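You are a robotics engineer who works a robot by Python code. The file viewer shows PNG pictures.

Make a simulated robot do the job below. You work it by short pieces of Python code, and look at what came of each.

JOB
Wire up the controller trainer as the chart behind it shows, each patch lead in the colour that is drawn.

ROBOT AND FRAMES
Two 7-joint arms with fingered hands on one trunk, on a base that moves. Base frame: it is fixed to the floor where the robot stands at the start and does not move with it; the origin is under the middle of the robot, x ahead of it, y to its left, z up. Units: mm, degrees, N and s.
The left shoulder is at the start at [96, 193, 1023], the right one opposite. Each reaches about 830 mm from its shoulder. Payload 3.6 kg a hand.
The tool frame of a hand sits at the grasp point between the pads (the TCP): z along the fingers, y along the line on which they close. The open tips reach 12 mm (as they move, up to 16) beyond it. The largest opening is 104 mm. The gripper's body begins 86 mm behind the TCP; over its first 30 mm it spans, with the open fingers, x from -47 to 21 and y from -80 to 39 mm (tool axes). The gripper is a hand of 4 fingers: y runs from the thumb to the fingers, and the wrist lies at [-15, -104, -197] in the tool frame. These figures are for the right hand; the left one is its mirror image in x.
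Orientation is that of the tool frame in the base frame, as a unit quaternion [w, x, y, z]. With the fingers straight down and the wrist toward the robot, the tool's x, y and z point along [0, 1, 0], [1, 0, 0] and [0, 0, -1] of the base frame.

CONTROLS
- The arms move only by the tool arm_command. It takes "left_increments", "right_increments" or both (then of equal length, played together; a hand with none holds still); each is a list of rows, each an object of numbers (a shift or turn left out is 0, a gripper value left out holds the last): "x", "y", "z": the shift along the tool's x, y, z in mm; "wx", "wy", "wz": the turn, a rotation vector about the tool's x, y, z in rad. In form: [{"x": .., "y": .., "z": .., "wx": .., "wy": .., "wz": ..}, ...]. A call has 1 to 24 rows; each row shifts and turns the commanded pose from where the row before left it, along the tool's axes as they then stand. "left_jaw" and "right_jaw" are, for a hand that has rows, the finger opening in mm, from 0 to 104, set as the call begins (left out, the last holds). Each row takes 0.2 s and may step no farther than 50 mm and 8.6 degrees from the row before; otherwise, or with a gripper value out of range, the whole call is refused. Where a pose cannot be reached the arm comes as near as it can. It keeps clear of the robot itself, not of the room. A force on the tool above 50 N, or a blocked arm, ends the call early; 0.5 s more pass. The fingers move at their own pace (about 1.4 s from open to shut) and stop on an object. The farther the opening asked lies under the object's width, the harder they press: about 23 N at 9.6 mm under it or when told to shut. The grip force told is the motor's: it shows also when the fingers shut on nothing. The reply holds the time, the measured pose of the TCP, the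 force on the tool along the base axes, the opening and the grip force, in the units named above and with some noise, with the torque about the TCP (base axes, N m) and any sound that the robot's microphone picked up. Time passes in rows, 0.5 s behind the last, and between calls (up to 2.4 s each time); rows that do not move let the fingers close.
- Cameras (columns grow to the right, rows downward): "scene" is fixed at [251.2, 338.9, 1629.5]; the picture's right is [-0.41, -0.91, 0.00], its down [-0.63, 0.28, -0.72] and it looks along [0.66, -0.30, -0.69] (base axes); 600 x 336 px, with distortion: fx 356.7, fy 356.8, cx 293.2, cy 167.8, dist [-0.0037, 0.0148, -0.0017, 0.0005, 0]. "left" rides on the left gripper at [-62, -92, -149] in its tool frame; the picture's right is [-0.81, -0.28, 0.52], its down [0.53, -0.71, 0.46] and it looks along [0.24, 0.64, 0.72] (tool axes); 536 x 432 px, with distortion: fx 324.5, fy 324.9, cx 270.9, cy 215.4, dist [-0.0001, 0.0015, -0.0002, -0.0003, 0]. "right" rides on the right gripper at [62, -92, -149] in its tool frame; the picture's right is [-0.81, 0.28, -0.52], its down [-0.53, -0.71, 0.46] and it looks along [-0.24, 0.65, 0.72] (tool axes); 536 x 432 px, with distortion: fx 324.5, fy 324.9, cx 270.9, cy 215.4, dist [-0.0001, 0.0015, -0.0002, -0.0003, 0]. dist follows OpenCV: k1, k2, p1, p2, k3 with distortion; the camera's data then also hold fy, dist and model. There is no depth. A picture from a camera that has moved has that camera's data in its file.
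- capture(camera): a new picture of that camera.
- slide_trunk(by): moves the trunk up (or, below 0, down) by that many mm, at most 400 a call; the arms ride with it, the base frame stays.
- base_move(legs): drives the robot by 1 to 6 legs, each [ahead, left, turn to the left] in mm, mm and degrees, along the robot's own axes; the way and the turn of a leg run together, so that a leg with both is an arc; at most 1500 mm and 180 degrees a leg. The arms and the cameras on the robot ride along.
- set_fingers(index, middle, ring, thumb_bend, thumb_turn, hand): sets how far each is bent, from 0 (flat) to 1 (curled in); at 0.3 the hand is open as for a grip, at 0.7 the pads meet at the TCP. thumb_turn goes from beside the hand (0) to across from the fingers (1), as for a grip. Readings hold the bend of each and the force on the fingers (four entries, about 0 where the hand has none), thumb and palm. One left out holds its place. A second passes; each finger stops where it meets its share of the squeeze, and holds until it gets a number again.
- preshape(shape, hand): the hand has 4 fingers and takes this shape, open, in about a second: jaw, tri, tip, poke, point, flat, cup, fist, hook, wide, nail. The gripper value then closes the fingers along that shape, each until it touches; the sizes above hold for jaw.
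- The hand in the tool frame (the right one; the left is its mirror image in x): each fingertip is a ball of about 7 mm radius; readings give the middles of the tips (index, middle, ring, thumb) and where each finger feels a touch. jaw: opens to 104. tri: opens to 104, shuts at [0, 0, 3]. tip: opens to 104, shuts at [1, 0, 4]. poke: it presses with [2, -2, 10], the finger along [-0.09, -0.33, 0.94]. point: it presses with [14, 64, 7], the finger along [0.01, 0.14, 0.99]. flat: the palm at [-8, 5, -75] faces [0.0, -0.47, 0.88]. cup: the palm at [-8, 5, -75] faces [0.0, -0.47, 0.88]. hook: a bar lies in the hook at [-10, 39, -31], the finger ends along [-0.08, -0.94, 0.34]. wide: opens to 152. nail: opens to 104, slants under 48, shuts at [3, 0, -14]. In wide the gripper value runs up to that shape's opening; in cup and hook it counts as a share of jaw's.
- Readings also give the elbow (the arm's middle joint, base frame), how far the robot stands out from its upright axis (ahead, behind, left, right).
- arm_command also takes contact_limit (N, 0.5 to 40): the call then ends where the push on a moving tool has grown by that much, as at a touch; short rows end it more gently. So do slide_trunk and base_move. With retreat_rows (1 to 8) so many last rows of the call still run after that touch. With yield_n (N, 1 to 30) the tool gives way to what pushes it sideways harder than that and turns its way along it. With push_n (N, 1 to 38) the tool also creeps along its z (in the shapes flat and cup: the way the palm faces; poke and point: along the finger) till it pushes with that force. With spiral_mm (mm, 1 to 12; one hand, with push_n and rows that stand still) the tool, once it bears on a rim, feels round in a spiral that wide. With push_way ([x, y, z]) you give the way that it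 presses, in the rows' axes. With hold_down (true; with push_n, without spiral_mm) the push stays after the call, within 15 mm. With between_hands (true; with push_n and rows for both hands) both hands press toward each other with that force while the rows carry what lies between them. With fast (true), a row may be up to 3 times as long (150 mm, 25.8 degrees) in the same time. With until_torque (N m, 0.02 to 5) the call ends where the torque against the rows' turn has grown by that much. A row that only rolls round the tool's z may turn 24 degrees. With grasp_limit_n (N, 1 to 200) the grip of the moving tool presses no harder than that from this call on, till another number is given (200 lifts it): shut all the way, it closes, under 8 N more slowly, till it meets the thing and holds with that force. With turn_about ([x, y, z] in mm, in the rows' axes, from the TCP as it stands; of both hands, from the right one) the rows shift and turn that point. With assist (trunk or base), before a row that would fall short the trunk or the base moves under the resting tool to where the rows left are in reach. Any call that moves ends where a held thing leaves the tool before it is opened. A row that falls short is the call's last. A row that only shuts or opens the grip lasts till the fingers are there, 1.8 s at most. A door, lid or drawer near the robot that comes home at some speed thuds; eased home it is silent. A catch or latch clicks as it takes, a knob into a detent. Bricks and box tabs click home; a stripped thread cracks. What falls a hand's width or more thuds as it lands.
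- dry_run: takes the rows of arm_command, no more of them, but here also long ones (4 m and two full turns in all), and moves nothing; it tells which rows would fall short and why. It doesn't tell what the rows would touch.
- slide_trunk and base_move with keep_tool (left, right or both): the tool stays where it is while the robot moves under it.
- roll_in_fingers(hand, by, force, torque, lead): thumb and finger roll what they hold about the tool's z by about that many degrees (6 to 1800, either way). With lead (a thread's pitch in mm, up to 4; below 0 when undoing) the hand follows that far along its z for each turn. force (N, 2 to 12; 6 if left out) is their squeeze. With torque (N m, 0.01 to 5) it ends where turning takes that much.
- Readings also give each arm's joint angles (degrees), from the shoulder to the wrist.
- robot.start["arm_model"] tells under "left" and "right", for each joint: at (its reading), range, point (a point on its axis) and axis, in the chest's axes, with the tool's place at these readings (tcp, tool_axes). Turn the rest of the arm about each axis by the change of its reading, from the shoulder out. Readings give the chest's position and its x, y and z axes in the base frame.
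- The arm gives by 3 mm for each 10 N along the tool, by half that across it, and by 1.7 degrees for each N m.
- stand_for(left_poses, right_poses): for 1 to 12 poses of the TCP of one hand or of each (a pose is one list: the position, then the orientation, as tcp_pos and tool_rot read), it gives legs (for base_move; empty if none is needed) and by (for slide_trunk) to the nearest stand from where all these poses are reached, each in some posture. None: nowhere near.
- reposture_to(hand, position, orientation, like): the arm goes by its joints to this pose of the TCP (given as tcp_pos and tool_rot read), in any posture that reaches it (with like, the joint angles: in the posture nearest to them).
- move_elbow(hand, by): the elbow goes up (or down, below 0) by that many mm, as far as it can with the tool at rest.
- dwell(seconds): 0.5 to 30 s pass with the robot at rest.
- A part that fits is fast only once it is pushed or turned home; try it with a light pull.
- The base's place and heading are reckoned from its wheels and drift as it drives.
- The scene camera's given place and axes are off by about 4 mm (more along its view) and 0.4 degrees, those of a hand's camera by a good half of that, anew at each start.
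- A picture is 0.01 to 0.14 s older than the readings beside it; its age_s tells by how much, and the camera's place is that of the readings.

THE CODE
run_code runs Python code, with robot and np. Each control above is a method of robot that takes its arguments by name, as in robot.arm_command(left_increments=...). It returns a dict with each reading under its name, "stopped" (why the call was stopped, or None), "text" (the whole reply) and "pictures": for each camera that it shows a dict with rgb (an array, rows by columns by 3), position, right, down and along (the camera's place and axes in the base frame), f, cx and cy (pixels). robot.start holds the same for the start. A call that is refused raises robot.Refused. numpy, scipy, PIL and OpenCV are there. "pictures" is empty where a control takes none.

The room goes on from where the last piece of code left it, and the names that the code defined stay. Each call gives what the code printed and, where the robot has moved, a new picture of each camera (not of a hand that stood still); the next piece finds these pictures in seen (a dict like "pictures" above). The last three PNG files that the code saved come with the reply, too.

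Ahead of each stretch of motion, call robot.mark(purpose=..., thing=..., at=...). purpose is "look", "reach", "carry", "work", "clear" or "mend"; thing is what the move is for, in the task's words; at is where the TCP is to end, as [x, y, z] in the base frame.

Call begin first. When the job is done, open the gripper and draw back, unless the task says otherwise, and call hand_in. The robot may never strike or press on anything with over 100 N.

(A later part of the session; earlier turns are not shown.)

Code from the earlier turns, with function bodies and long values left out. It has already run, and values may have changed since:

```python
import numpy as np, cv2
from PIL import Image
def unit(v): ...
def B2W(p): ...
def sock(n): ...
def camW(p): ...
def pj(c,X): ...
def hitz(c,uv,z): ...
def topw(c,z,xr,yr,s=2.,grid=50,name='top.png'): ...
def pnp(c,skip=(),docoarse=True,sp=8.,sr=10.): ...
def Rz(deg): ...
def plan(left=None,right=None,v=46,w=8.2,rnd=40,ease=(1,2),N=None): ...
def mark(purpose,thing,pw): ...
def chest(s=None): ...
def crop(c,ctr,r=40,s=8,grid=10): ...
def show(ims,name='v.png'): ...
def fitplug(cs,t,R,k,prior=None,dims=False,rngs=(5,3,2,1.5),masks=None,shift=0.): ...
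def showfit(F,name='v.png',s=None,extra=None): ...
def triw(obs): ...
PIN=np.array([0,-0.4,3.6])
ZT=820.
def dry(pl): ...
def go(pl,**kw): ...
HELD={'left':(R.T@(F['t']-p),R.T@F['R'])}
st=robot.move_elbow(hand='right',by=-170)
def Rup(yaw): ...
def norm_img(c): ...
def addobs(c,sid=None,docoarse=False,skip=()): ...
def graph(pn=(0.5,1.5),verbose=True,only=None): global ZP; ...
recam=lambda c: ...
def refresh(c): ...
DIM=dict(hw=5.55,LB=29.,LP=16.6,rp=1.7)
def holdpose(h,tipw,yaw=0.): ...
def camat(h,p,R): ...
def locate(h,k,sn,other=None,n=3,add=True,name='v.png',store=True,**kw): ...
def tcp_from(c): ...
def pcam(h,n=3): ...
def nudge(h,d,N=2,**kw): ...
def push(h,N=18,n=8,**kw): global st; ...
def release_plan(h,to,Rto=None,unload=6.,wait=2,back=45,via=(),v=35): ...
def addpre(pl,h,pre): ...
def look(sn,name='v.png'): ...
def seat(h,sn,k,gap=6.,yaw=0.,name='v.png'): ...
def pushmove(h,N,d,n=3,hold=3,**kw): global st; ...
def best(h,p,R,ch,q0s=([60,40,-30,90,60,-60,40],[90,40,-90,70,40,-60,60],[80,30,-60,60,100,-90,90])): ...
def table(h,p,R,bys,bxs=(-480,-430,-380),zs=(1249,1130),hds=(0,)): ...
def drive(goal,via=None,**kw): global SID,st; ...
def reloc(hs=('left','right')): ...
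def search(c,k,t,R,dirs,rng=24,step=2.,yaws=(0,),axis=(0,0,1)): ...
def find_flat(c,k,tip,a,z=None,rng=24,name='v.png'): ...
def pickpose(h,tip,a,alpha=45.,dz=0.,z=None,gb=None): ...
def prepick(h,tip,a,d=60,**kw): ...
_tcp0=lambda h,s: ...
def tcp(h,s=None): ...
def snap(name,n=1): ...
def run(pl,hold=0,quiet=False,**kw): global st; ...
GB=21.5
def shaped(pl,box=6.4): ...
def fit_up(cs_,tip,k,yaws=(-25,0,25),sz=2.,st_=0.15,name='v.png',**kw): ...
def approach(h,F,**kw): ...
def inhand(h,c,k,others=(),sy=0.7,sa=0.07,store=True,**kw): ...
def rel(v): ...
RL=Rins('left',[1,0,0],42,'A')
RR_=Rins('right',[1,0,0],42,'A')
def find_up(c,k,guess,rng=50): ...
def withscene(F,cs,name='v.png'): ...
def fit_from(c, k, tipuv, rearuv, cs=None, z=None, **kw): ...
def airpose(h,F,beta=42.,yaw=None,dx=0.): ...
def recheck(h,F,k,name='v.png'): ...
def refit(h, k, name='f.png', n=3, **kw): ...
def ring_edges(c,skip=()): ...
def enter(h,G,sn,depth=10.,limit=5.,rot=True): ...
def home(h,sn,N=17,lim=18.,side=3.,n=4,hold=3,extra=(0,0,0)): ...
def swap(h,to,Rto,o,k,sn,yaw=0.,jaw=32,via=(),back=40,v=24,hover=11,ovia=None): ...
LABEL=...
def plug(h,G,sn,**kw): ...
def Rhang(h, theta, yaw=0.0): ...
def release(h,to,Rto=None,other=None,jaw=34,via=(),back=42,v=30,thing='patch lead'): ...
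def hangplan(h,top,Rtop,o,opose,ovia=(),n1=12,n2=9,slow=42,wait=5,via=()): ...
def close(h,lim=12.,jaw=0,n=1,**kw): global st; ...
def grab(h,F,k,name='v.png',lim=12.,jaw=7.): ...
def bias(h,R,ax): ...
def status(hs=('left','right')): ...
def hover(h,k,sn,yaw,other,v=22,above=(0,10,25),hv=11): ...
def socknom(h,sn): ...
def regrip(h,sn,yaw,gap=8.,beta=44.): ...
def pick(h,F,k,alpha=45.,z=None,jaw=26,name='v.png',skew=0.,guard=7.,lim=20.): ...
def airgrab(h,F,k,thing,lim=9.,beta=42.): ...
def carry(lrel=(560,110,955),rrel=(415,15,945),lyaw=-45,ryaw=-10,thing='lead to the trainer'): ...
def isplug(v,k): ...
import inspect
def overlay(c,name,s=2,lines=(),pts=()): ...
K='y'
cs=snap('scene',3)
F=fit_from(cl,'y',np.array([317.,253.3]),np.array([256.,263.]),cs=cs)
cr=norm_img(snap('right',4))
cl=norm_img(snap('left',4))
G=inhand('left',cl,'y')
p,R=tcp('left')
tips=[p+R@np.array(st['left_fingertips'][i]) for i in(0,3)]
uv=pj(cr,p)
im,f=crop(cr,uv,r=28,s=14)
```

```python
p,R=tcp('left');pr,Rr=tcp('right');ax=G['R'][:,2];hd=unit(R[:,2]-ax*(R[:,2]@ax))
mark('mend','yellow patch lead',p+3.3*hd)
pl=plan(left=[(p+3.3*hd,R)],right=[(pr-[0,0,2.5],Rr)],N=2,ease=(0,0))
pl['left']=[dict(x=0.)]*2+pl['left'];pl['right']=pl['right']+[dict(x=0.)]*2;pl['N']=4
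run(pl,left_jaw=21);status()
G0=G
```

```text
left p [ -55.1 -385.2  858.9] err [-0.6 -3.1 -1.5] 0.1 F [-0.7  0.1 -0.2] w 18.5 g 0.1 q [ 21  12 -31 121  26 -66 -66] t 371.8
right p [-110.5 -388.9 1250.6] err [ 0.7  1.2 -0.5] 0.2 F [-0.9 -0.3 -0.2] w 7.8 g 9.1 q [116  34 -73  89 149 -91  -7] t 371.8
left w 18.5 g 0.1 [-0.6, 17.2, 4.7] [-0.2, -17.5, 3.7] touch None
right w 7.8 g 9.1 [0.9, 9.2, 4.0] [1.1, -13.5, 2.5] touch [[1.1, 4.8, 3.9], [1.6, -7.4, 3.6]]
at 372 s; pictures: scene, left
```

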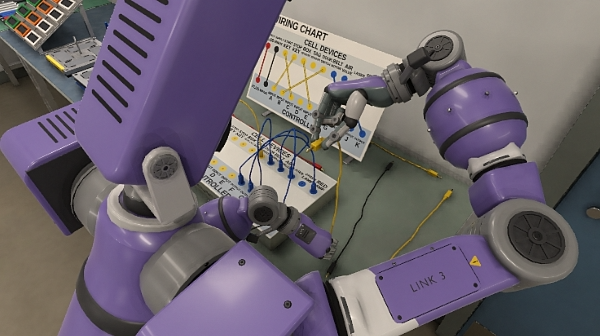

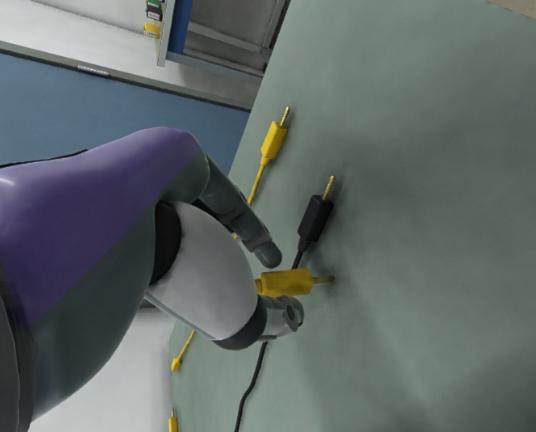

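```python
cl=norm_img(snap('left',3));tip=G0['tip']
F=fitplug([cl],G0['t'],G0['R'],'y',prior=lambda t,R:np.r_[(t+DIM['LP']*R[:,2]-tip)/[3,3,1.0],(R[:2,2]-G0['R'][:2,2])/0.15],rngs=(6,4,3,2,1.5))
p,R=tcp('left');m=p+R@PIN;print(F['tip'].round(1),F['R'][:2,2].round(2),F['n'],F['nall'],'pinch would be',(F['R'].T@(m-F['t'])).round(1),F['R'][:,0].round(2));showfit(F,'v.png')
```

```text
[ -55.1 -383.8  820.9] [-0.18  0.02] [109] [126] pinch would be [ -3.7  -1.7 -20.6] [ 0.98 -0.01 -0.18]
at 372 s; pictures: v.png
```

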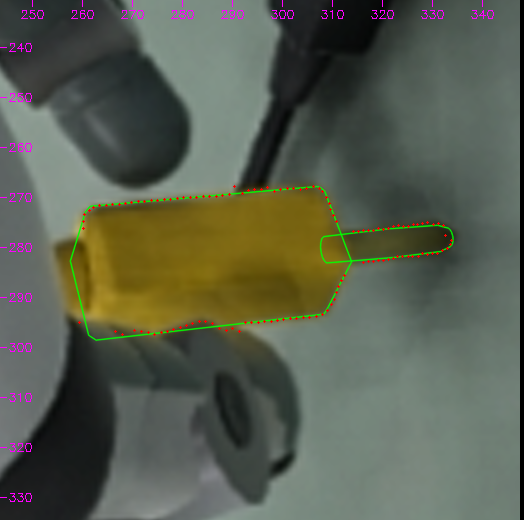

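```python
p,R=tcp('left');ax=F['R'][:,2];hd=unit(R[:,2]-ax*(R[:,2]@ax))
run(plan(left=[(p+2.0*hd-0.6*R[:,1],R)],N=1,ease=(0,0)))
snap('left');G=grab('left',F,'y',lim=9,jaw=0);status()
```

```text
left p [ -54.6 -382.1  859.4] err [-2.4  0.6 -1.3] 0.1 F [-0.4 -0.4 -0.4] w 19.3 g 0.1 q [ 21  12 -31 120  26 -66 -66] t 372.9
close None w 8.1 g 8.5 tips [-1.6, 9.8, 3.8] [0.3, -11.7, 2.9] [0.67, 0.96, 0.98, 0.66, 1.0] [8.1, 0.0, 0.1, 0.0, 8.0, 0.0] t 374.4
left tip in hand [-24.5  -1.5  30. ] beta 47.8 skew -1.0 (tips 4.3) roll -0.7 pinch in plug [ -3.7  -0.2 -19. ] [94] [102] tipW [ -55.7 -380.6  821.1] axis [-0.22 -0.  ]
left w 8.1 g 8.5 [-1.6, 9.8, 3.8] [0.3, -11.7, 2.9] touch [[-0.9, 5.0, 3.0], [-0.3, -7.0, 3.5]]
right w 7.8 g 9.1 [0.9, 9.2, 4.0] [1.1, -13.5, 2.5] touch [[1.4, 5.3, 4.3], [0.8, -7.1, 3.5]]
at 375 s; pictures: scene, left, v.png
```

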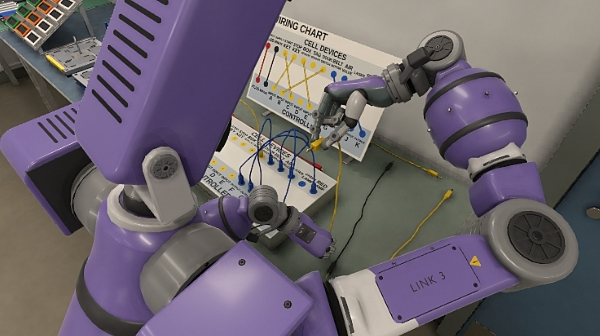

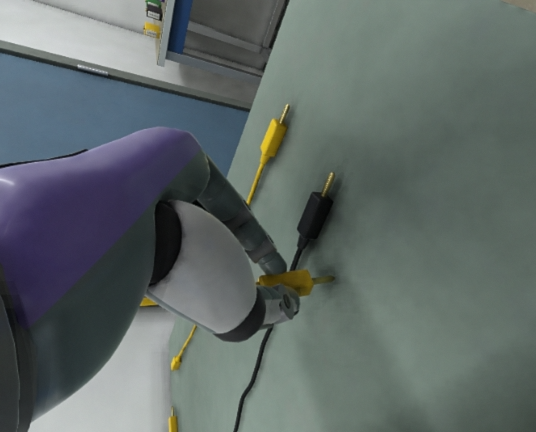

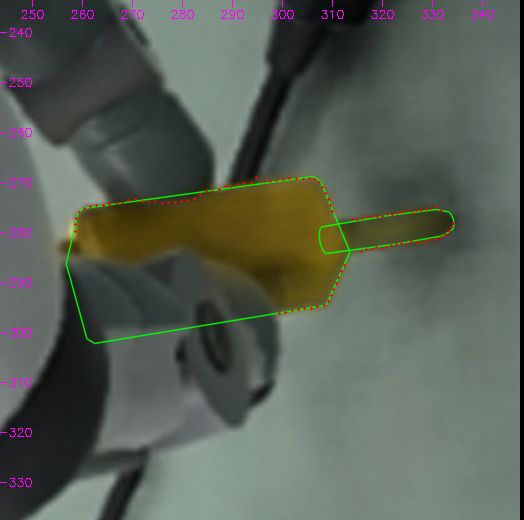

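```python
def carry_high(thing,end=(550,90,1135),lyaw=-45,right=(378,10,1238),do=True):
    p,R=tcp('left');tl=holdpose('left',rel(end),yaw=lyaw)
    w1=(np.r_[p[:2],0]+[42,2,980],Rz(-10)@RL);w2=(np.r_[p[:2],0]+[112,42,1118],Rz(-25)@RL)
    pl=plan(left=[w1,w2,tl],right=[(rel(right),Rhang('right',85))],v=28,w=7.5,ease=(2,3))
    print('N',pl['N'],tl[0].round(1))
    if not do: return dry(pl)
    mark('carry',thing,tl[0]);go(pl);status()
    return not(st['stopped'] or min(st['left_grasp_force'],st['right_grasp_force'])<2)
ok=carry_high('yellow lead to the trainer');print(ok)
```

```text
N 17 [  92.  -262.7 1173.3]
left p [  92.7 -265.9 1174.2] err [ 0.7 -3.2  0.9] 0.3 F [ 0.3 -0.1 -1. ] w 7.7 g 9.0 q [  82   25  -19   83   97 -100 -104] t 378.6
right p [ -73.4 -346.1 1236.3] err [ 1.5  1.3 -1.7] 0.2 F [-0.1  0.4  0.1] w 7.3 g 9.1 q [132  41 -75 135  81 -65   2] t 378.6
left w 7.7 g 9.0 [-1.6, 9.8, 3.8] [0.3, -11.7, 2.9] touch [[-0.3, 5.5, 3.9], [0.4, -6.9, 2.9]]
right w 7.3 g 9.1 [0.7, 9.4, 3.8] [0.5, -12.1, 3.0] touch [[0.4, 5.6, 3.6], [1.2, -6.6, 2.8]]
True
at 379 s; pictures: scene, right, left
```

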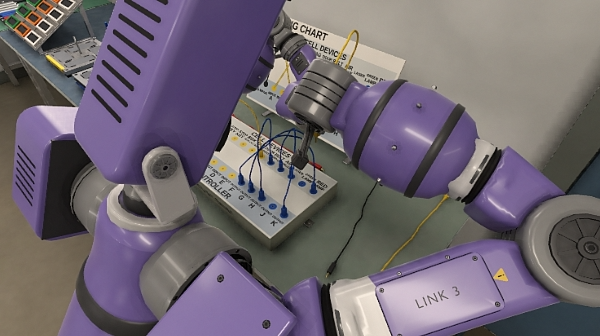

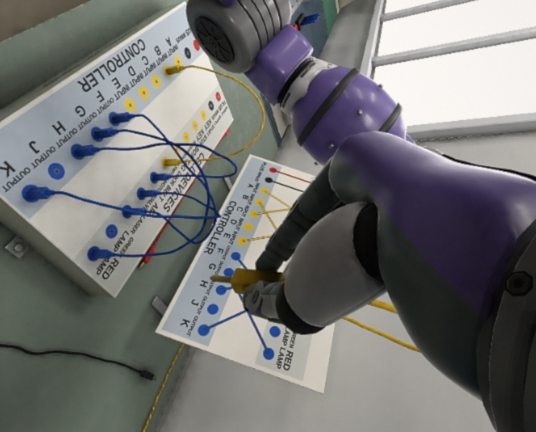

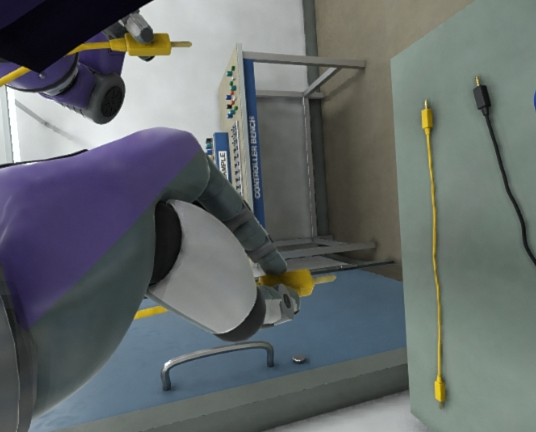

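```python
cr=norm_img(snap('right',4));cl=norm_img(snap('left',4));W1=(cl,cr)
crP=pnp(cr,docoarse=False,sp=3.0,sr=2.5);print(len(crP['E']),crP['rms'],(crP['pos']-cr['pos']).round(1))
a=topw(crP,ZT,(300,500),(-460,-200),s=3,grid=20,name=None);b=topw(cl,ZT,(300,500),(-640,-480),s=3,grid=20,name=None)
cs0=[x for x in [globals().get('cs')]]
show([a.astype('u1'),b.astype('u1')],'v.png')
overlay(crP,'a.png')
```

```text
13 0.10447376606697821 [-0.6 -0.3  0.8]
at 379 s; pictures: v.png, a.png
```

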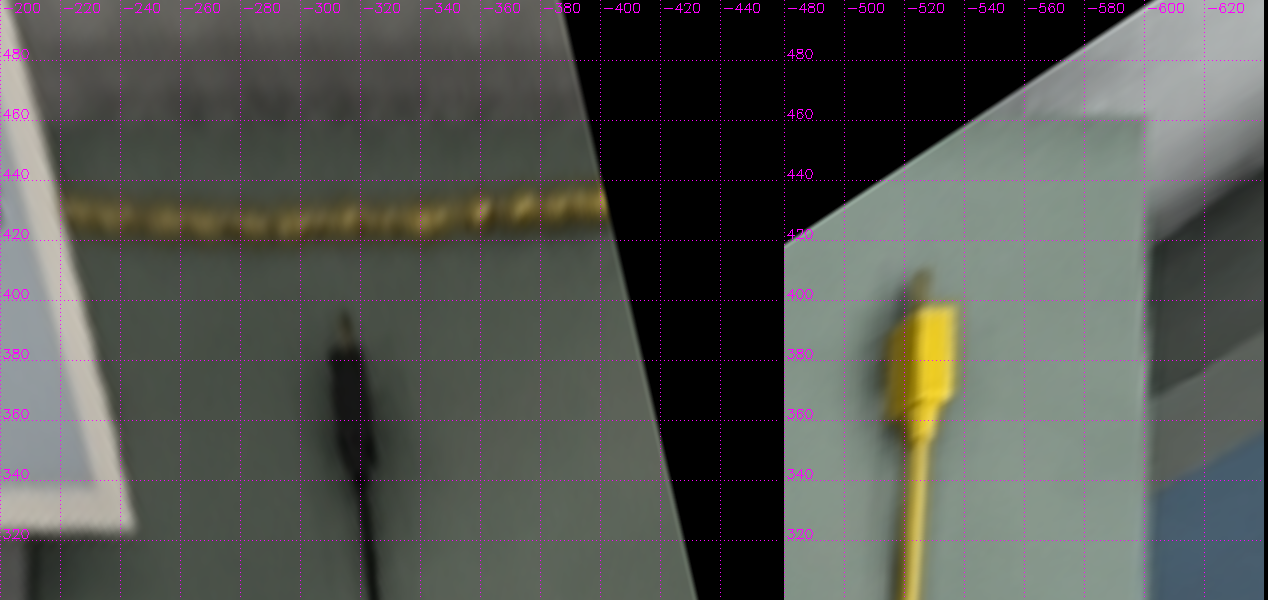

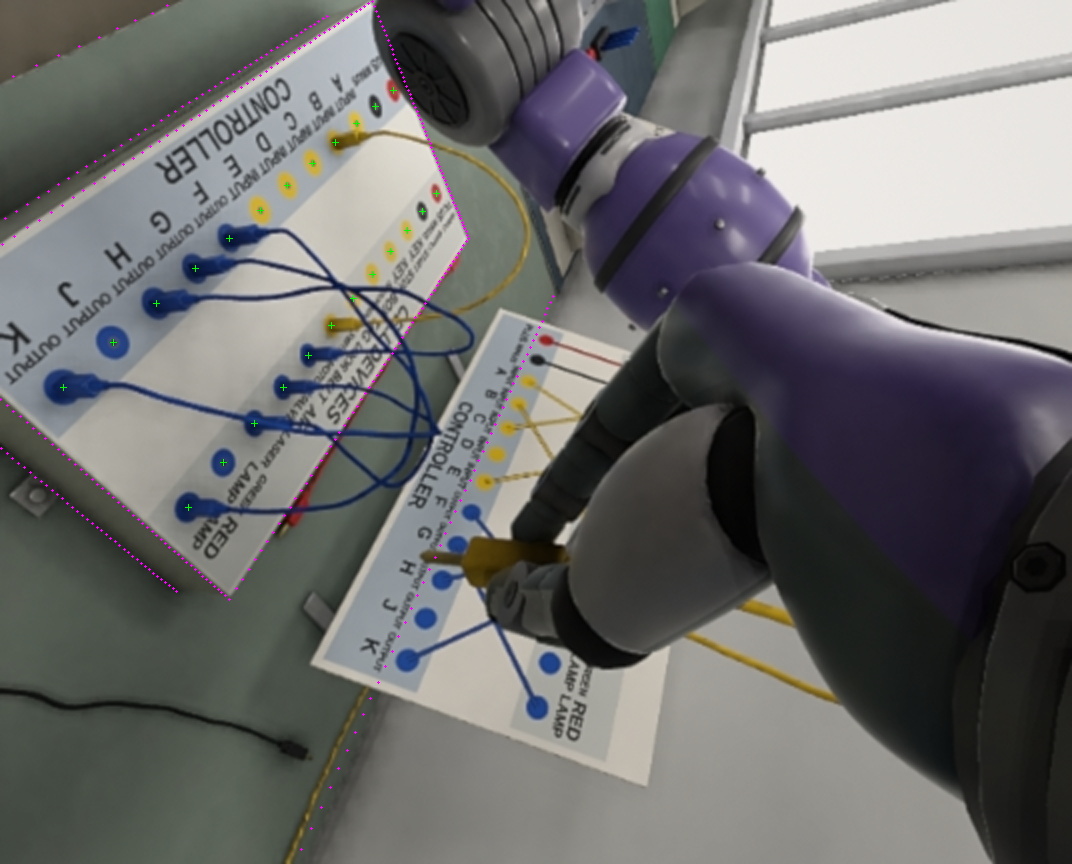

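```python
print([k for k in st if 'elbow' in k]);print(B2W(np.array(st['left_elbow'])).round(),B2W(np.array(st['right_elbow'])).round())
G=refit('left','y',name='f.png');G=refit('right','y',name='g.png')
```

```text
['left_elbow', 'right_elbow']
[-144.  -43. 1129.] [-173. -737. 1346.]
left tip in hand [-25.7  -2.   28.8] beta 48.9 skew -0.6 (tips 4.8) roll -2.9 pinch in plug [ -2.8   0.5 -19. ] [89] [105] tipW [  96.3 -266.3 1136. ] axis [-0.02  0.01]
right tip in hand [23.9 -1.1 29.8] beta 45.0 skew -1.6 (tips 0.3) roll -0.2 pinch in plug [ -2.2  -1.2 -18.5] [80] [84] tipW [ -73.7 -348.9 1200.2] axis [-0.09 -0.03]
at 379 s; pictures: f.png, g.png
```

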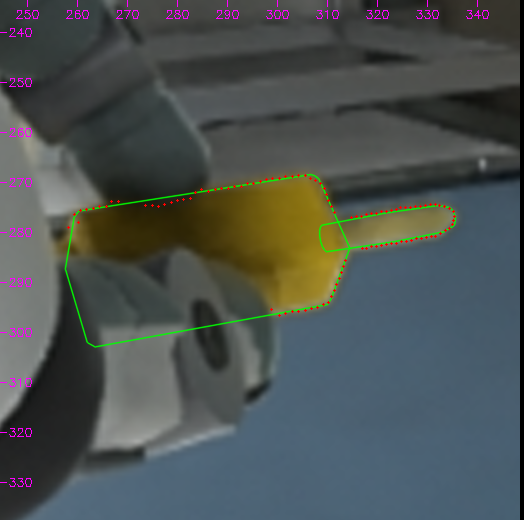

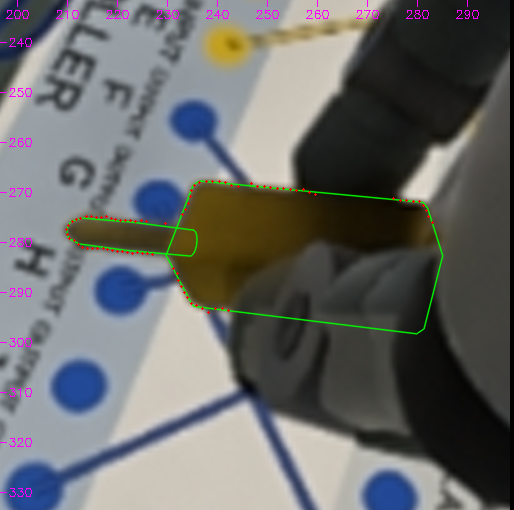

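```python
mark('carry','yellow lead to socket '+LABEL['T4'],holdpose('left',sock('T4')+[0,0,11],yaw=-45)[0])
drive([-528,62,0]);reloc();status();print(tcp('left')[0].round(),tcp('right')[0].round())
```

```text
drive None [-534.    59.4    0. ] t 383.1 []
left (7, array([-0.5, -3.6, -2.2, -0.3, -2.1,  4. ]), np.float64(0.21))
right (10, array([ 0.6, -4.7, -0.6,  1. , -0.7,  2.9]), np.float64(0.08))
{11: array([1032.1 ,  132.73,  -71.3 ])} chi [3.1, 0.8]
base [-533.3   54.1    0.2]
left w 7.7 g 9.0 [-1.6, 9.8, 3.8] [0.3, -11.7, 2.9] touch [[-0.7, 5.2, 4.4], [-1.1, -7.8, 3.1]]
right w 8.4 g 9.3 [0.5, 9.0, 4.3] [0.8, -12.6, 3.0] touch [[0.8, 4.7, 3.8], [1.2, -7.2, 2.9]]
[  17.  152. 1176.] [-151.   69. 1239.]
at 383 s; pictures: scene, right, left
```

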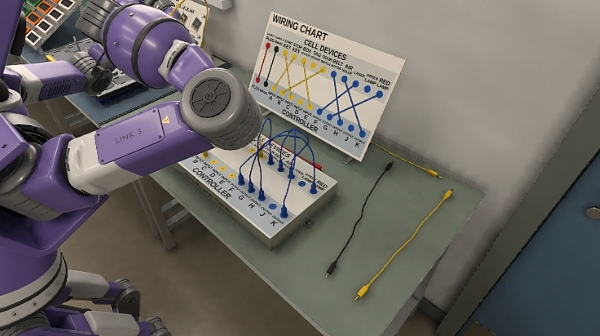

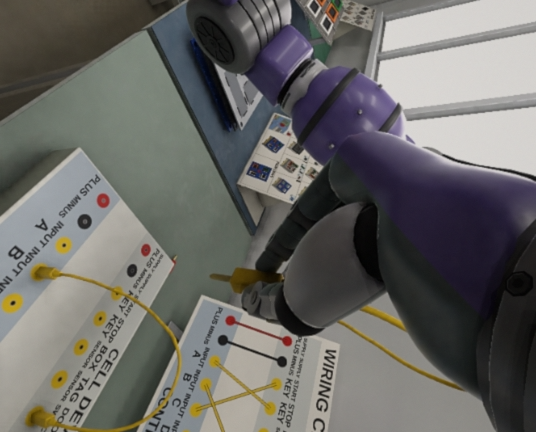

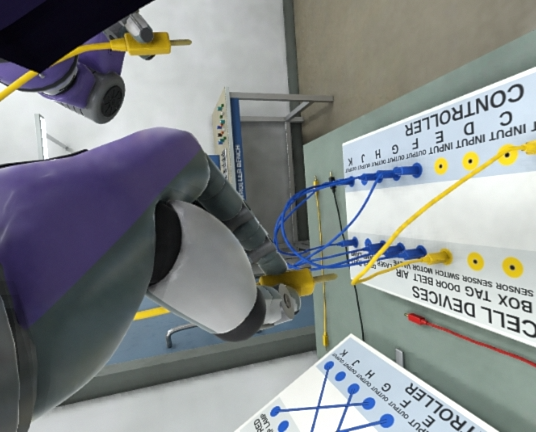

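```python
cr=norm_img(snap('right',3));cl=norm_img(snap('left',3))
def arch3(c1,P1,c2,P2,n=12):
    def rs(P,m):
        P=np.array(P,float);s=np.r_[0,np.cumsum(np.linalg.norm(np.diff(P,axis=0),axis=1))];u=np.linspace(0,s[-1],m);return np.stack([np.interp(u,s,P[:,i]) for i in range(2)],1)
    A=rs(P1,n);Bq=rs(P2,300);j0=0
    for a in A:
        o=[triw([(c1,a),(c2,b)]) for b in Bq];e=np.array([x[1][0]+x[1][1] for x in o]);loc=[i for i in range(300) if e[i]<=e[max(0,i-6):i+7].min() and e[i]<4]
        print(a.round(),[(i,o[i][0].round().tolist()) for i in loc][:4])
arch3(cr,[(58,273),(85,279),(112,289),(140,303),(163,323),(178,350),(176,385),(158,410),(125,426),(85,428),(55,422)],cl,[(522,151),(498,157),(470,176),(430,204),(400,229),(372,259),(356,281),(368,284),(400,270),(425,261)])
```

```text
[ 58. 273.] []
[ 87. 280.] [(28, [-51.0, 111.0, 956.0])]
[114. 290.] [(65, [-35.0, 110.0, 989.0])]
[140. 303.] [(107, [-18.0, 106.0, 1021.0])]
[162. 322.] [(151, [3.0, 96.0, 1046.0])]
[177. 348.] [(192, [27.0, 80.0, 1063.0]), (193, [27.0, 79.0, 1063.0]), (259, [43.0, 84.0, 1051.0]), (260, [42.0, 84.0, 1051.0])]
[176. 377.] [(218, [49.0, 55.0, 1063.0]), (229, [54.0, 56.0, 1060.0]), (230, [54.0, 56.0, 1059.0])]
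[164. 402.] [(222, [60.0, 30.0, 1052.0]), (223, [60.0, 30.0, 1052.0])]
[141. 418.] [(217, [61.0, 8.0, 1033.0]), (232, [69.0, 9.0, 1027.0])]
[113. 427.] [(200, [52.0, -7.0, 1010.0]), (201, [52.0, -7.0, 1010.0]), (251, [71.0, -6.0, 994.0])]
[ 84. 428.] [(181, [39.0, -17.0, 985.0]), (273, [67.0, -16.0, 957.0])]
[ 55. 422.] [(159, [23.0, -21.0, 960.0]), (299, [62.0, -21.0, 916.0])]
at 383 s; pictures: none, as the robot has not moved
```

```python
def descend(sn,yaw,lvia,rtip,ryaw=-10,k=None,above=(0,22,22),do=True):
    k=k or K
    refit('left',k,name=None);refit('right',k,name=None)
    tg=holdpose('left',sock(sn)+[0,0,11],yaw=yaw);tr=holdpose('right',rtip,yaw=ryaw);pr=tcp('right')[0]
    lw=[(np.array(v,float),tg[1]) for v in lvia]+[(tg[0]+np.array(above),tg[1]),tg]
    rw=[(np.r_[0.3*pr[:2]+0.7*tr[0][:2],1120.],Rz(ryaw/2)@Rhang('right',88)),tr]
    pl=plan(left=lw,right=rw,v=27,rnd=30,ease=(2,4));print('N',pl['N'],best('left',tg[0],tg[1],chest()))
    if not do: return dry(pl)
    mark('carry','lead to socket '+LABEL[sn],tg[0]);go(pl,hold=1);status()
    refit('left',k,name=None)
    return locate('left',k,sn,other='right')
print(descend('T4',-58,[(30,172,1090),(42,160,985)],(-115,20,945),do=False))
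```

```text
left tip in hand [-27.2  -2.5  27. ] beta 52.7 skew -1.3 (tips 4.1) roll -2.2 pinch in plug [ -2.8   0.7 -18.8] [85] [104] tipW [  19.2  151.9 1137.3] axis [-0.06  0.07]
right tip in hand [24.6 -0.1 29.7] beta 45.7 skew 0.8 (tips 2.7) roll 0.5 pinch in plug [ -1.9  -1.2 -18.8] [84] [89] tipW [-150.4   68.7 1200. ] axis [-0.1   0.01]
N 15 (np.float64(17.14962870474102), array([  76.43,   12.59,  -38.02,   41.61,   99.33,  -87.98, -154.85]), array([[-482.31,  183.08, 1242.45],
       [-482.4 ,  251.08, 1242.43],
       [-406.81,  271.57, 1191.21],
       [-214.17,  301.89, 1088.64],
       [-121.07,  297.59, 1063.11],
       [  69.16,  251.59, 1058.1 ],
       [  59.  ,  204.12, 1032.23]]))
dry N=15: ['right hand would fall short: row 6, 7, 8, 9 (row 6: joint 4 at its end (1 is at the shoulder); short by 10.0 mm and 1.0 degrees; another posture of the arm reaches the last pose; with assist the robot looks for a place from which the rows are in reach)']
False
at 383 s; pictures: scene
```

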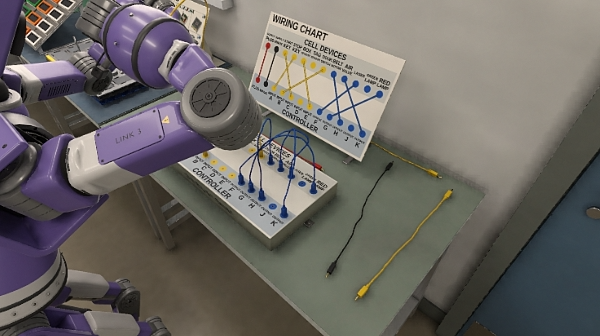

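```python
def descend(sn,yaw,lvia,rtip,rvia=(420,25,1120),ryaw=-10,k=None,above=(0,22,22),do=True):
    k=k or K
    refit('left',k,name=None);refit('right',k,name=None)
    tg=holdpose('left',sock(sn)+[0,0,11],yaw=yaw);tr=holdpose('right',rtip,yaw=ryaw);pr=tcp('right')[0]
    lw=[(np.array(v,float),tg[1]) for v in lvia]+[(tg[0]+np.array(above),tg[1]),tg]
    rw=[(rel(rvia),Rz(ryaw/2)@Rhang('right',88)),tr]
    pl=plan(left=lw,right=rw,v=27,rnd=30,ease=(2,4));print('N',pl['N'])
    if not do: return dry(pl)
    mark('carry','lead to socket '+LABEL[sn],tg[0]);go(pl,hold=1);status()
    refit('left',k,name=None)
    return locate('left',k,sn,other='right')
G=descend('T4',-55,[(30,172,1090),(42,160,985)],(-110,52,945),rvia=(424,25,1120))
```

```text
left tip in hand [-27.1  -2.5  27.1] beta 52.6 skew -1.2 (tips 4.2) roll -2.6 pinch in plug [ -2.8   0.6 -18.9] [88] [104] tipW [  19.2  151.7 1137.3] axis [-0.06  0.07]
right tip in hand [24.4  0.2 30.3] beta 45.0 skew 1.3 (tips 3.2) roll 0.9 pinch in plug [ -2.   -1.3 -19. ] [85] [87] tipW [-149.8   69.1 1199.7] axis [-0.09  0.02]
N 15
left p [ 56.4  68.5 926.5] err [ 0.6 -0.7 -2.6] 0.3 F [-0.4  0.9 -0.3] w 7.3 g 8.9 q [  71   10  -26   48   87  -90 -150] t 387.0
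right p [-114.4   54.7  980.9] err [-0.4  1.3 -2.7] 0.4 F [ 0.6 -0.6  0.5] w 8.4 g 9.1 q [  96   39 -102  138   13  -66   19] t 387.0
left w 7.3 g 8.9 [-0.9, 9.0, 4.6] [0.0, -13.5, 2.9] touch [[-1.5, 5.1, 3.3], [0.8, -7.1, 3.9]]
right w 8.4 g 9.1 [0.5, 9.0, 4.3] [-0.9, -13.5, 2.2] touch [[0.4, 5.1, 4.4], [0.5, -6.8, 3.1]]
left tip in hand [-34.3  -2.5  11.7] beta 77.7 skew -0.4 (tips 2.7) roll -9.2 pinch in plug [ -0.5  -0.1 -18.2] [20] [33] tipW [ 51.7  80.7 893.4] axis [-0.25  0.34]
left tip in hand [-34.   -0.8  13.4] beta 76.8 skew 1.2 (tips 4.4) roll -7.3 pinch in plug [ -1.6  -0.9 -18.3] [20, 9] [29, 11] tipW [ 51.2  78.5 892.6] axis [-0.27  0.32]
  rings 8 own ring seen True rms 0.35 socket shift [0.5 0.7 0.8] tip-socket [-9.37 11.87 11.78] tilt 24.4
at 387 s; pictures: scene, right, left, v.png
```

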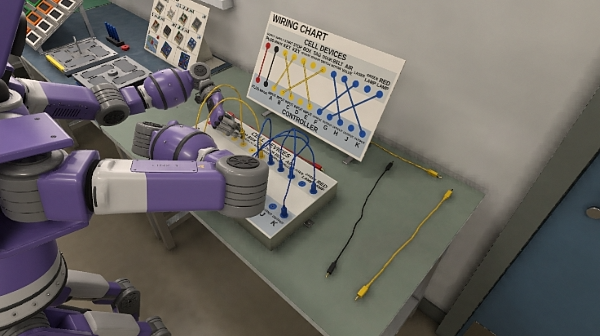

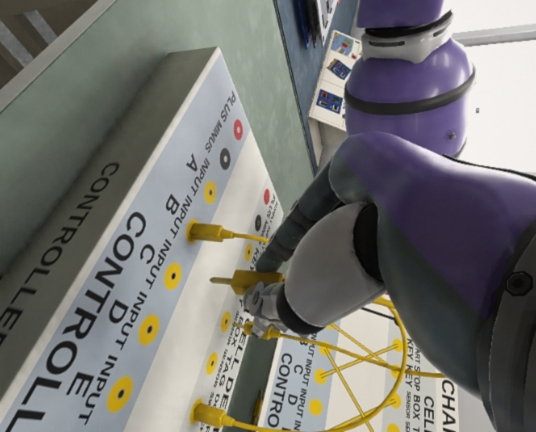

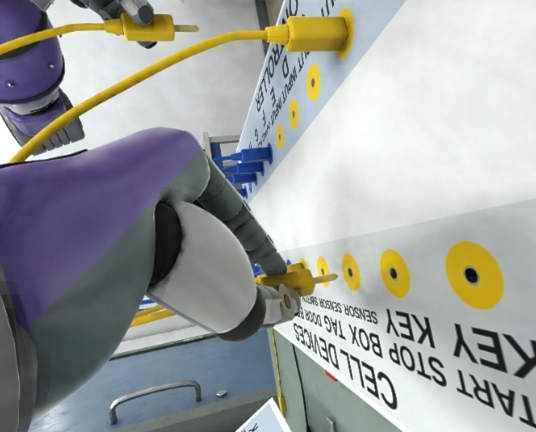

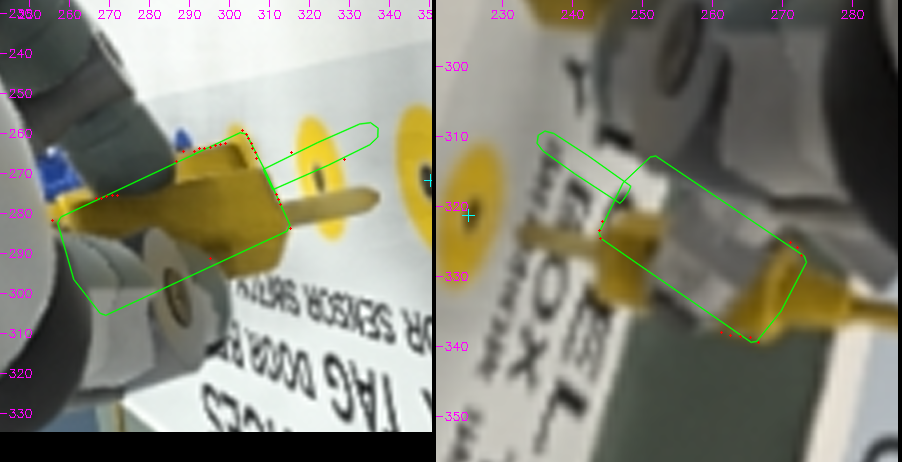

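```python
def sethold(h,tip,beta,skew=0.):
    s=-1 if h=='left' else 1;b=np.radians(beta);ax=unit(np.array([s*np.sin(b),np.sin(np.radians(skew)),np.cos(b)]))
    y=np.array([0,np.sign(HELD[h][1][1,1]),0.]);y=unit(y-ax*(y@ax));HELD[h]=(np.array(tip,float)-ax*DIM['LP'],np.array([np.cross(y,ax),y,ax]).T)
sethold('left',[-27.1,-2.5,27.1],52.6,-1.2)
G=locate('left','y','T4',other='right',rngs=(3,2,1.5,1.2))
```

```text
left tip in hand [-27.   -2.2  28.3] beta 54.2 skew -1.5 (tips 2.9) roll 2.2 pinch in plug [ -4.4  -0.8 -19.3] [60, 37] [67, 44] tipW [ 61.5  66.  889. ] axis [-0.01  0.03]
  rings 8 own ring seen True rms 0.34 socket shift [0.5 0.7 0.8] tip-socket [ 0.92 -0.62  8.2 ] tilt 1.8
at 387 s; pictures: v.png
```

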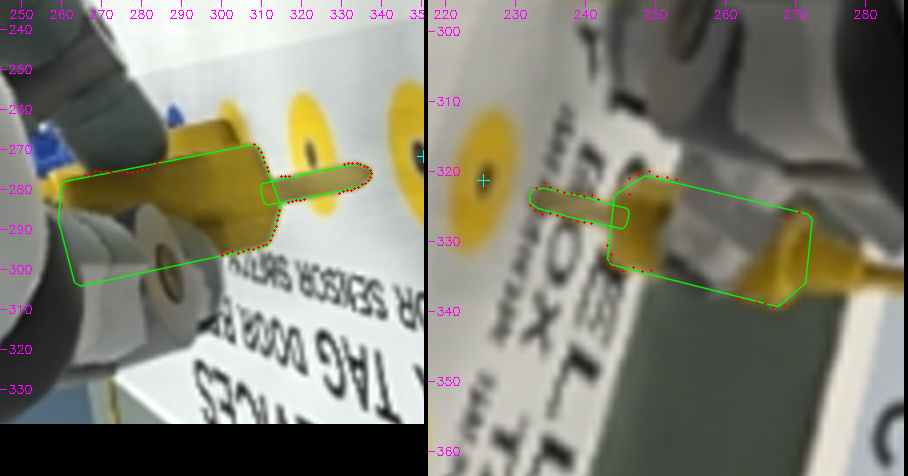

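```python
p,R=tcp('left');hd=unit(np.r_[R[:2,2],0])
ok=plug('left',G,'T4',extra=1.5*hd);print(ok);status()
```

```text
tip now [-0.1  0.1 -9.6] F [-0.7  0.9  2.1] w 7.3 8.7 [-0.9, 9.0, 4.6] [0.0, -13.5, 2.9] t 388.9
None ['heard: snap']
moved [ -0.8  -3.  -10. ] turn 0.5 F [-5.1  0.9 14.8] T [-0.09  0.06  0.  ] w 7.1 18.0 [-0.9, 9.0, 4.6] [1.0, -10.9, 1.6] t 390.7
True
left w 7.1 g 18.0 [-0.9, 9.0, 4.6] [1.0, -10.9, 1.6] touch [[-0.9, 5.4, 4.0], [1.3, -6.3, 2.3]]
right w 7.6 g 8.9 [0.5, 9.0, 4.3] [0.2, -12.9, 2.3] touch [[1.0, 4.4, 3.9], [1.3, -7.2, 3.6]]
at 391 s; pictures: scene, left, v.png
```

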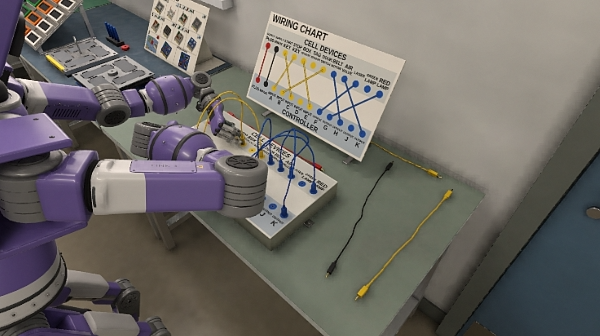

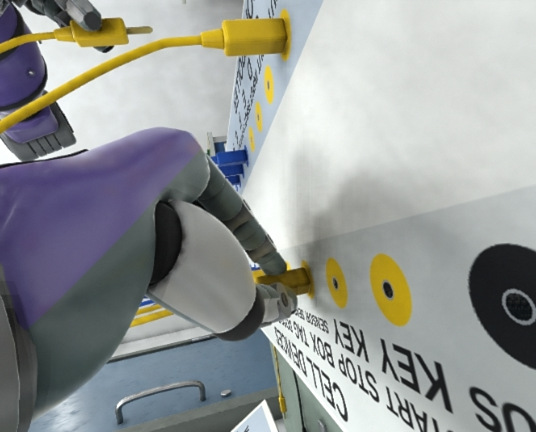

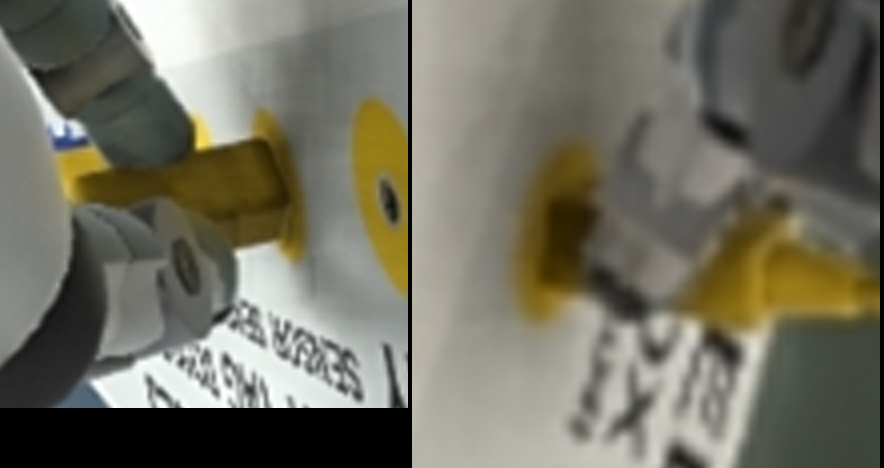

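```python
G=swap('left',[50,200,945],Rz(-45)@RL,'right','y','B6',ovia=lambda tg:[(tg[0]+[-28,12,42],tg[1]),(tg[0]+[-3,0,22],tg[1])]);status()
```

```text
right tip in hand [25.  -1.4 28. ] beta 46.8 skew -0.4 (tips 3.7) roll -3.0 pinch in plug [ -1.1  -0.7 -18.3] [89] [97] tipW [-113.2   50.1  944.8] axis [-0.04 -0.02]
left p [ 50.6 199.7 943.4] err [ 0.6 -0.3 -1.6] 0.7 F [ 0.2 -1.6  0.5] w 30.1 g 0.1 q [  68   24  -22   59   86  -95 -136] t 393.3
right p [-63.1 -18.3 929.4] err [0.2 2.5 0.9] 0.3 F [-0.4  0.   0.1] w 7.8 g 8.7 q [  94   56 -107  124    8  -28    8] t 393.3
right tip in hand [23.7 -1.2 30.8] beta 46.1 skew -2.0 (tips 2.1) roll -0.7 pinch in plug [ -3.3  -1.8 -19.3] [82, 45] [90, 45] tipW [-56.4 -21.4 890.4] axis [ 0.01 -0.03]
  rings 9 own ring seen True rms 0.20 socket shift [ 0.1 -1.3 -1. ] tip-socket [ 3.51  1.82 11.35] tilt 1.8
left w 30.1 g 0.1 [-0.7, 23.9, 4.5] [0.1, -24.3, 3.2] touch None
right w 7.8 g 8.7 [0.5, 9.0, 4.3] [-0.2, -12.6, 2.8] touch [[1.3, 5.4, 4.0], [0.8, -6.3, 3.1]]
at 393 s; pictures: scene, right, left, v.png
```

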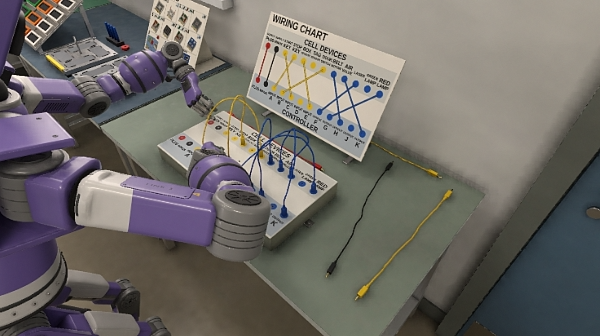

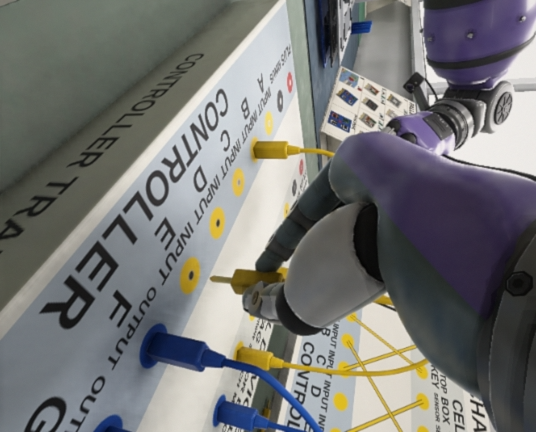

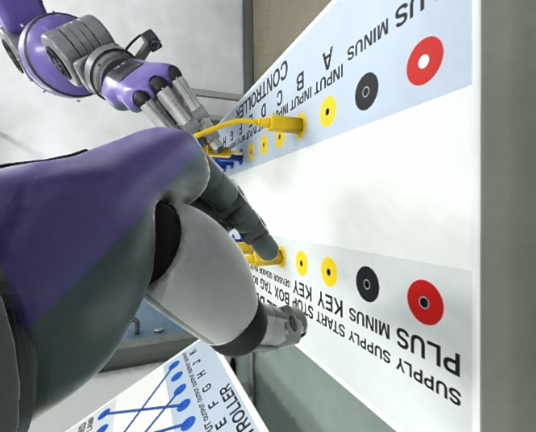

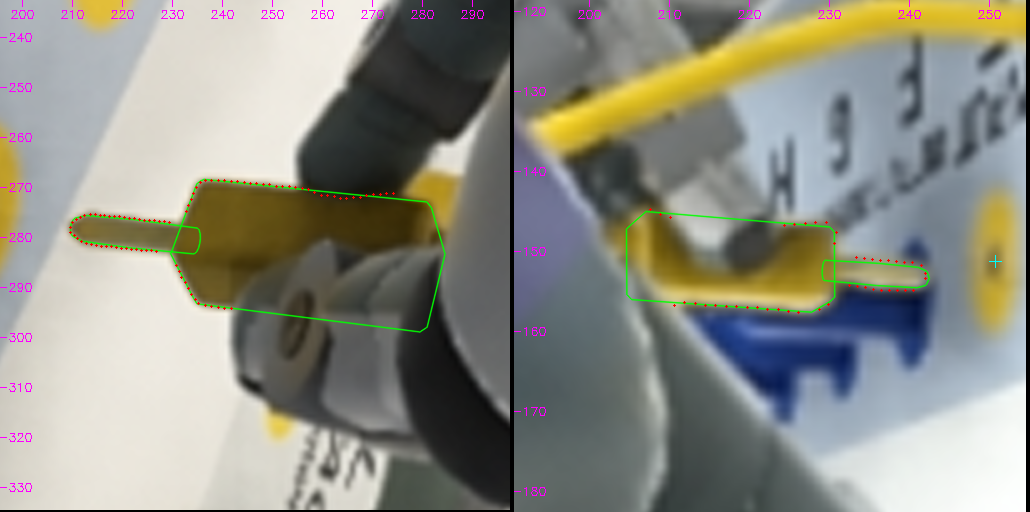

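```python
ok=plug('right',G,'B6');print(ok);status()
```

```text
tip now [-0.2  0.  -7.9] F [-0.8 -0.7  1.6] w 8.0 17.1 [0.5, 9.0, 4.3] [-0.2, -12.6, 2.8] t 395.1
None ['heard: snap']
moved [-0.6  0.1 -9.6] turn 0.8 F [-0.4  1.  13.8] T [ 0.07 -0.01  0.01] w 7.4 17.8 [0.5, 9.0, 4.3] [-1.1, -12.1, 1.9] t 396.7
True
left w 30.1 g 0.0 [-0.7, 23.9, 4.5] [0.1, -24.3, 3.2] touch None
right w 7.4 g 17.8 [0.5, 9.0, 4.3] [-1.1, -12.1, 1.9] touch [[0.9, 4.9, 4.0], [-0.3, -7.2, 2.5]]
at 397 s; pictures: scene, right, v.png
```

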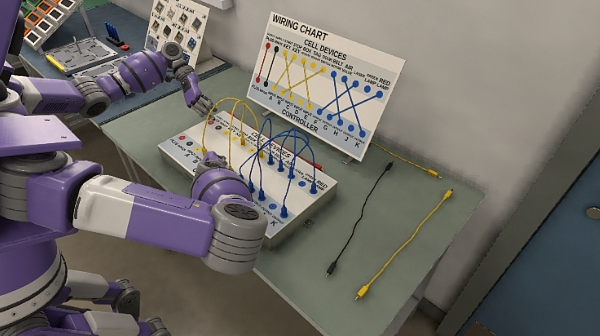

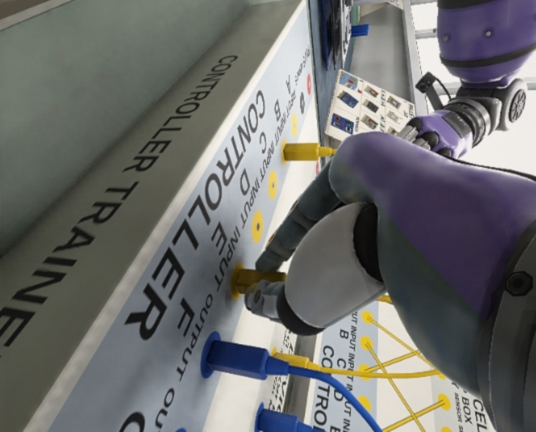

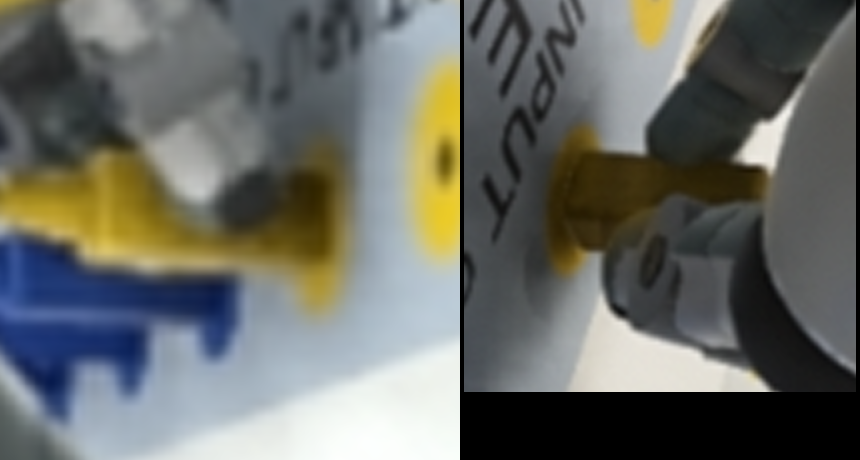

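```python
lp=rel([300,180,900])
release('right',[-128,5,945],RR_,jaw=30,other=[(np.array([-40,235,960.]),Rz(-40)@RL),(np.array([-160,240,945.]),Rz(-32)@RL),(lp,Rz(-30)@RL)],thing='yellow lead')
assert not st['stopped']
tg=prepick('right',[-97,-515,825.5],[-1,0,0],d=42,alpha=47)
mark('reach','yellow patch lead',tg[0])
drive([-460,-478,0],via=[[-533,-260,0]]);reloc()
print(tcp('left')[0].round(1),tcp('right')[0].round(1))
```

```text
left p [-232.5  231.   898.5] err [ 1.4 -4.2 -1.5] 0.2 F [0.3 0.3 0.6] w 30.1 g 0.1 q [  -6   39   11  131   87  -75 -118] t 400.2
right p [-127.5    4.5  945.3] err [ 0.5 -0.5  0.3] 0.7 F [ 1.2  0.5 -0.2] w 33.1 g 0.0 q [  93   55 -105  137   15  -42    7] t 400.2
drive None [-462.3 -479.1   -0.7] t 405.7 []
no rings
left None
right (5, array([ 3.5,  7. ,  0.7, -0.5,  0.4,  5.5]), np.float64(0.3))
{12: array([1023.73,  130.25,  -71.62])} chi [0.9]
base [-459.3 -472.9   -0.4]
[-158.8 -299.6  900.1] [ -55.9 -530.5  945.2]
at 406 s; pictures: scene, right, left
```

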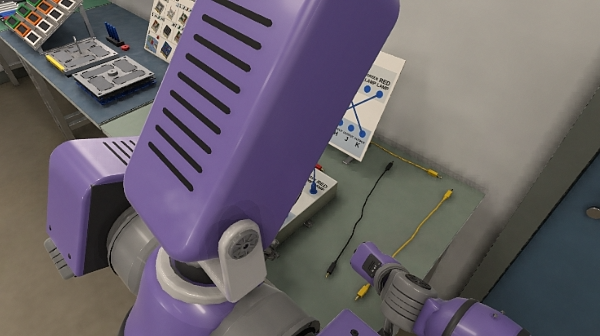

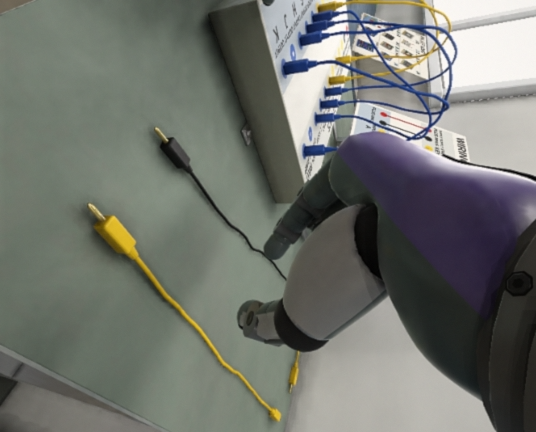

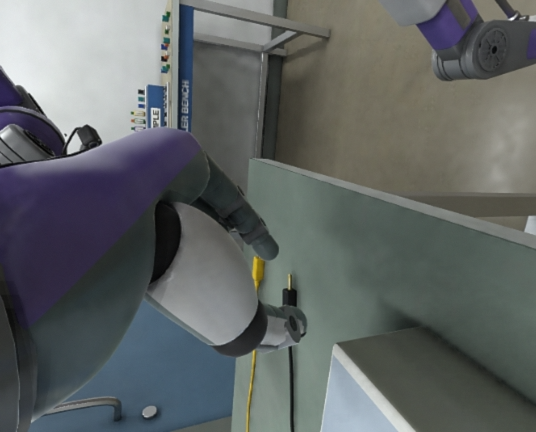

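```python
cr=norm_img(snap('right',4));W2=(norm_img(snap('left',3)),cr)
print(hitz(cr,np.array([89.,204.5]),825.5))
F=find_flat(cr,'y',hitz(cr,np.array([89.,204.5]),825.5),[-1,-0.05,0],rng=10,name='f.png')
a=F['R'][:,2];tg=prepick('right',F['tip'],a,d=42,alpha=47);print(tg[0].round(1))
assert F['n'][0]>60 and abs(a[1])<0.3
pk=pickpose('right',F['tip'],a,47);mark('reach','yellow patch lead',pk[0])
pl=plan(right=[(tg[0]+[10,-2,60],Rhang('right',35,yaw=2)),tg],v=30,ease=(1,3))
go(pl,right_jaw=26,hold=1)
c=norm_img(snap('right',3));F2=find_flat(c,'y',F['tip'],a,rng=8)
```

```text
[ -97.34 -512.7   825.5 ]
score 0.99 tip [ -98.8 -512.7  825.9] dir 179.3 [87] [91]
[ -43.2 -533.7  864.7]
right p [ -44.1 -532.9  866.2] err [-0.9  0.8  1.5] 0.2 F [ 0.5 -0.1 -0.2] w 22.6 g 0.1 q [  88   17 -101   42  142  -87  -60] t 408.9
score 0.98 tip [-101.1 -511.9  825.7] dir 179.4 [71] [84]
at 409 s; pictures: scene, right, f.png, v.png
```

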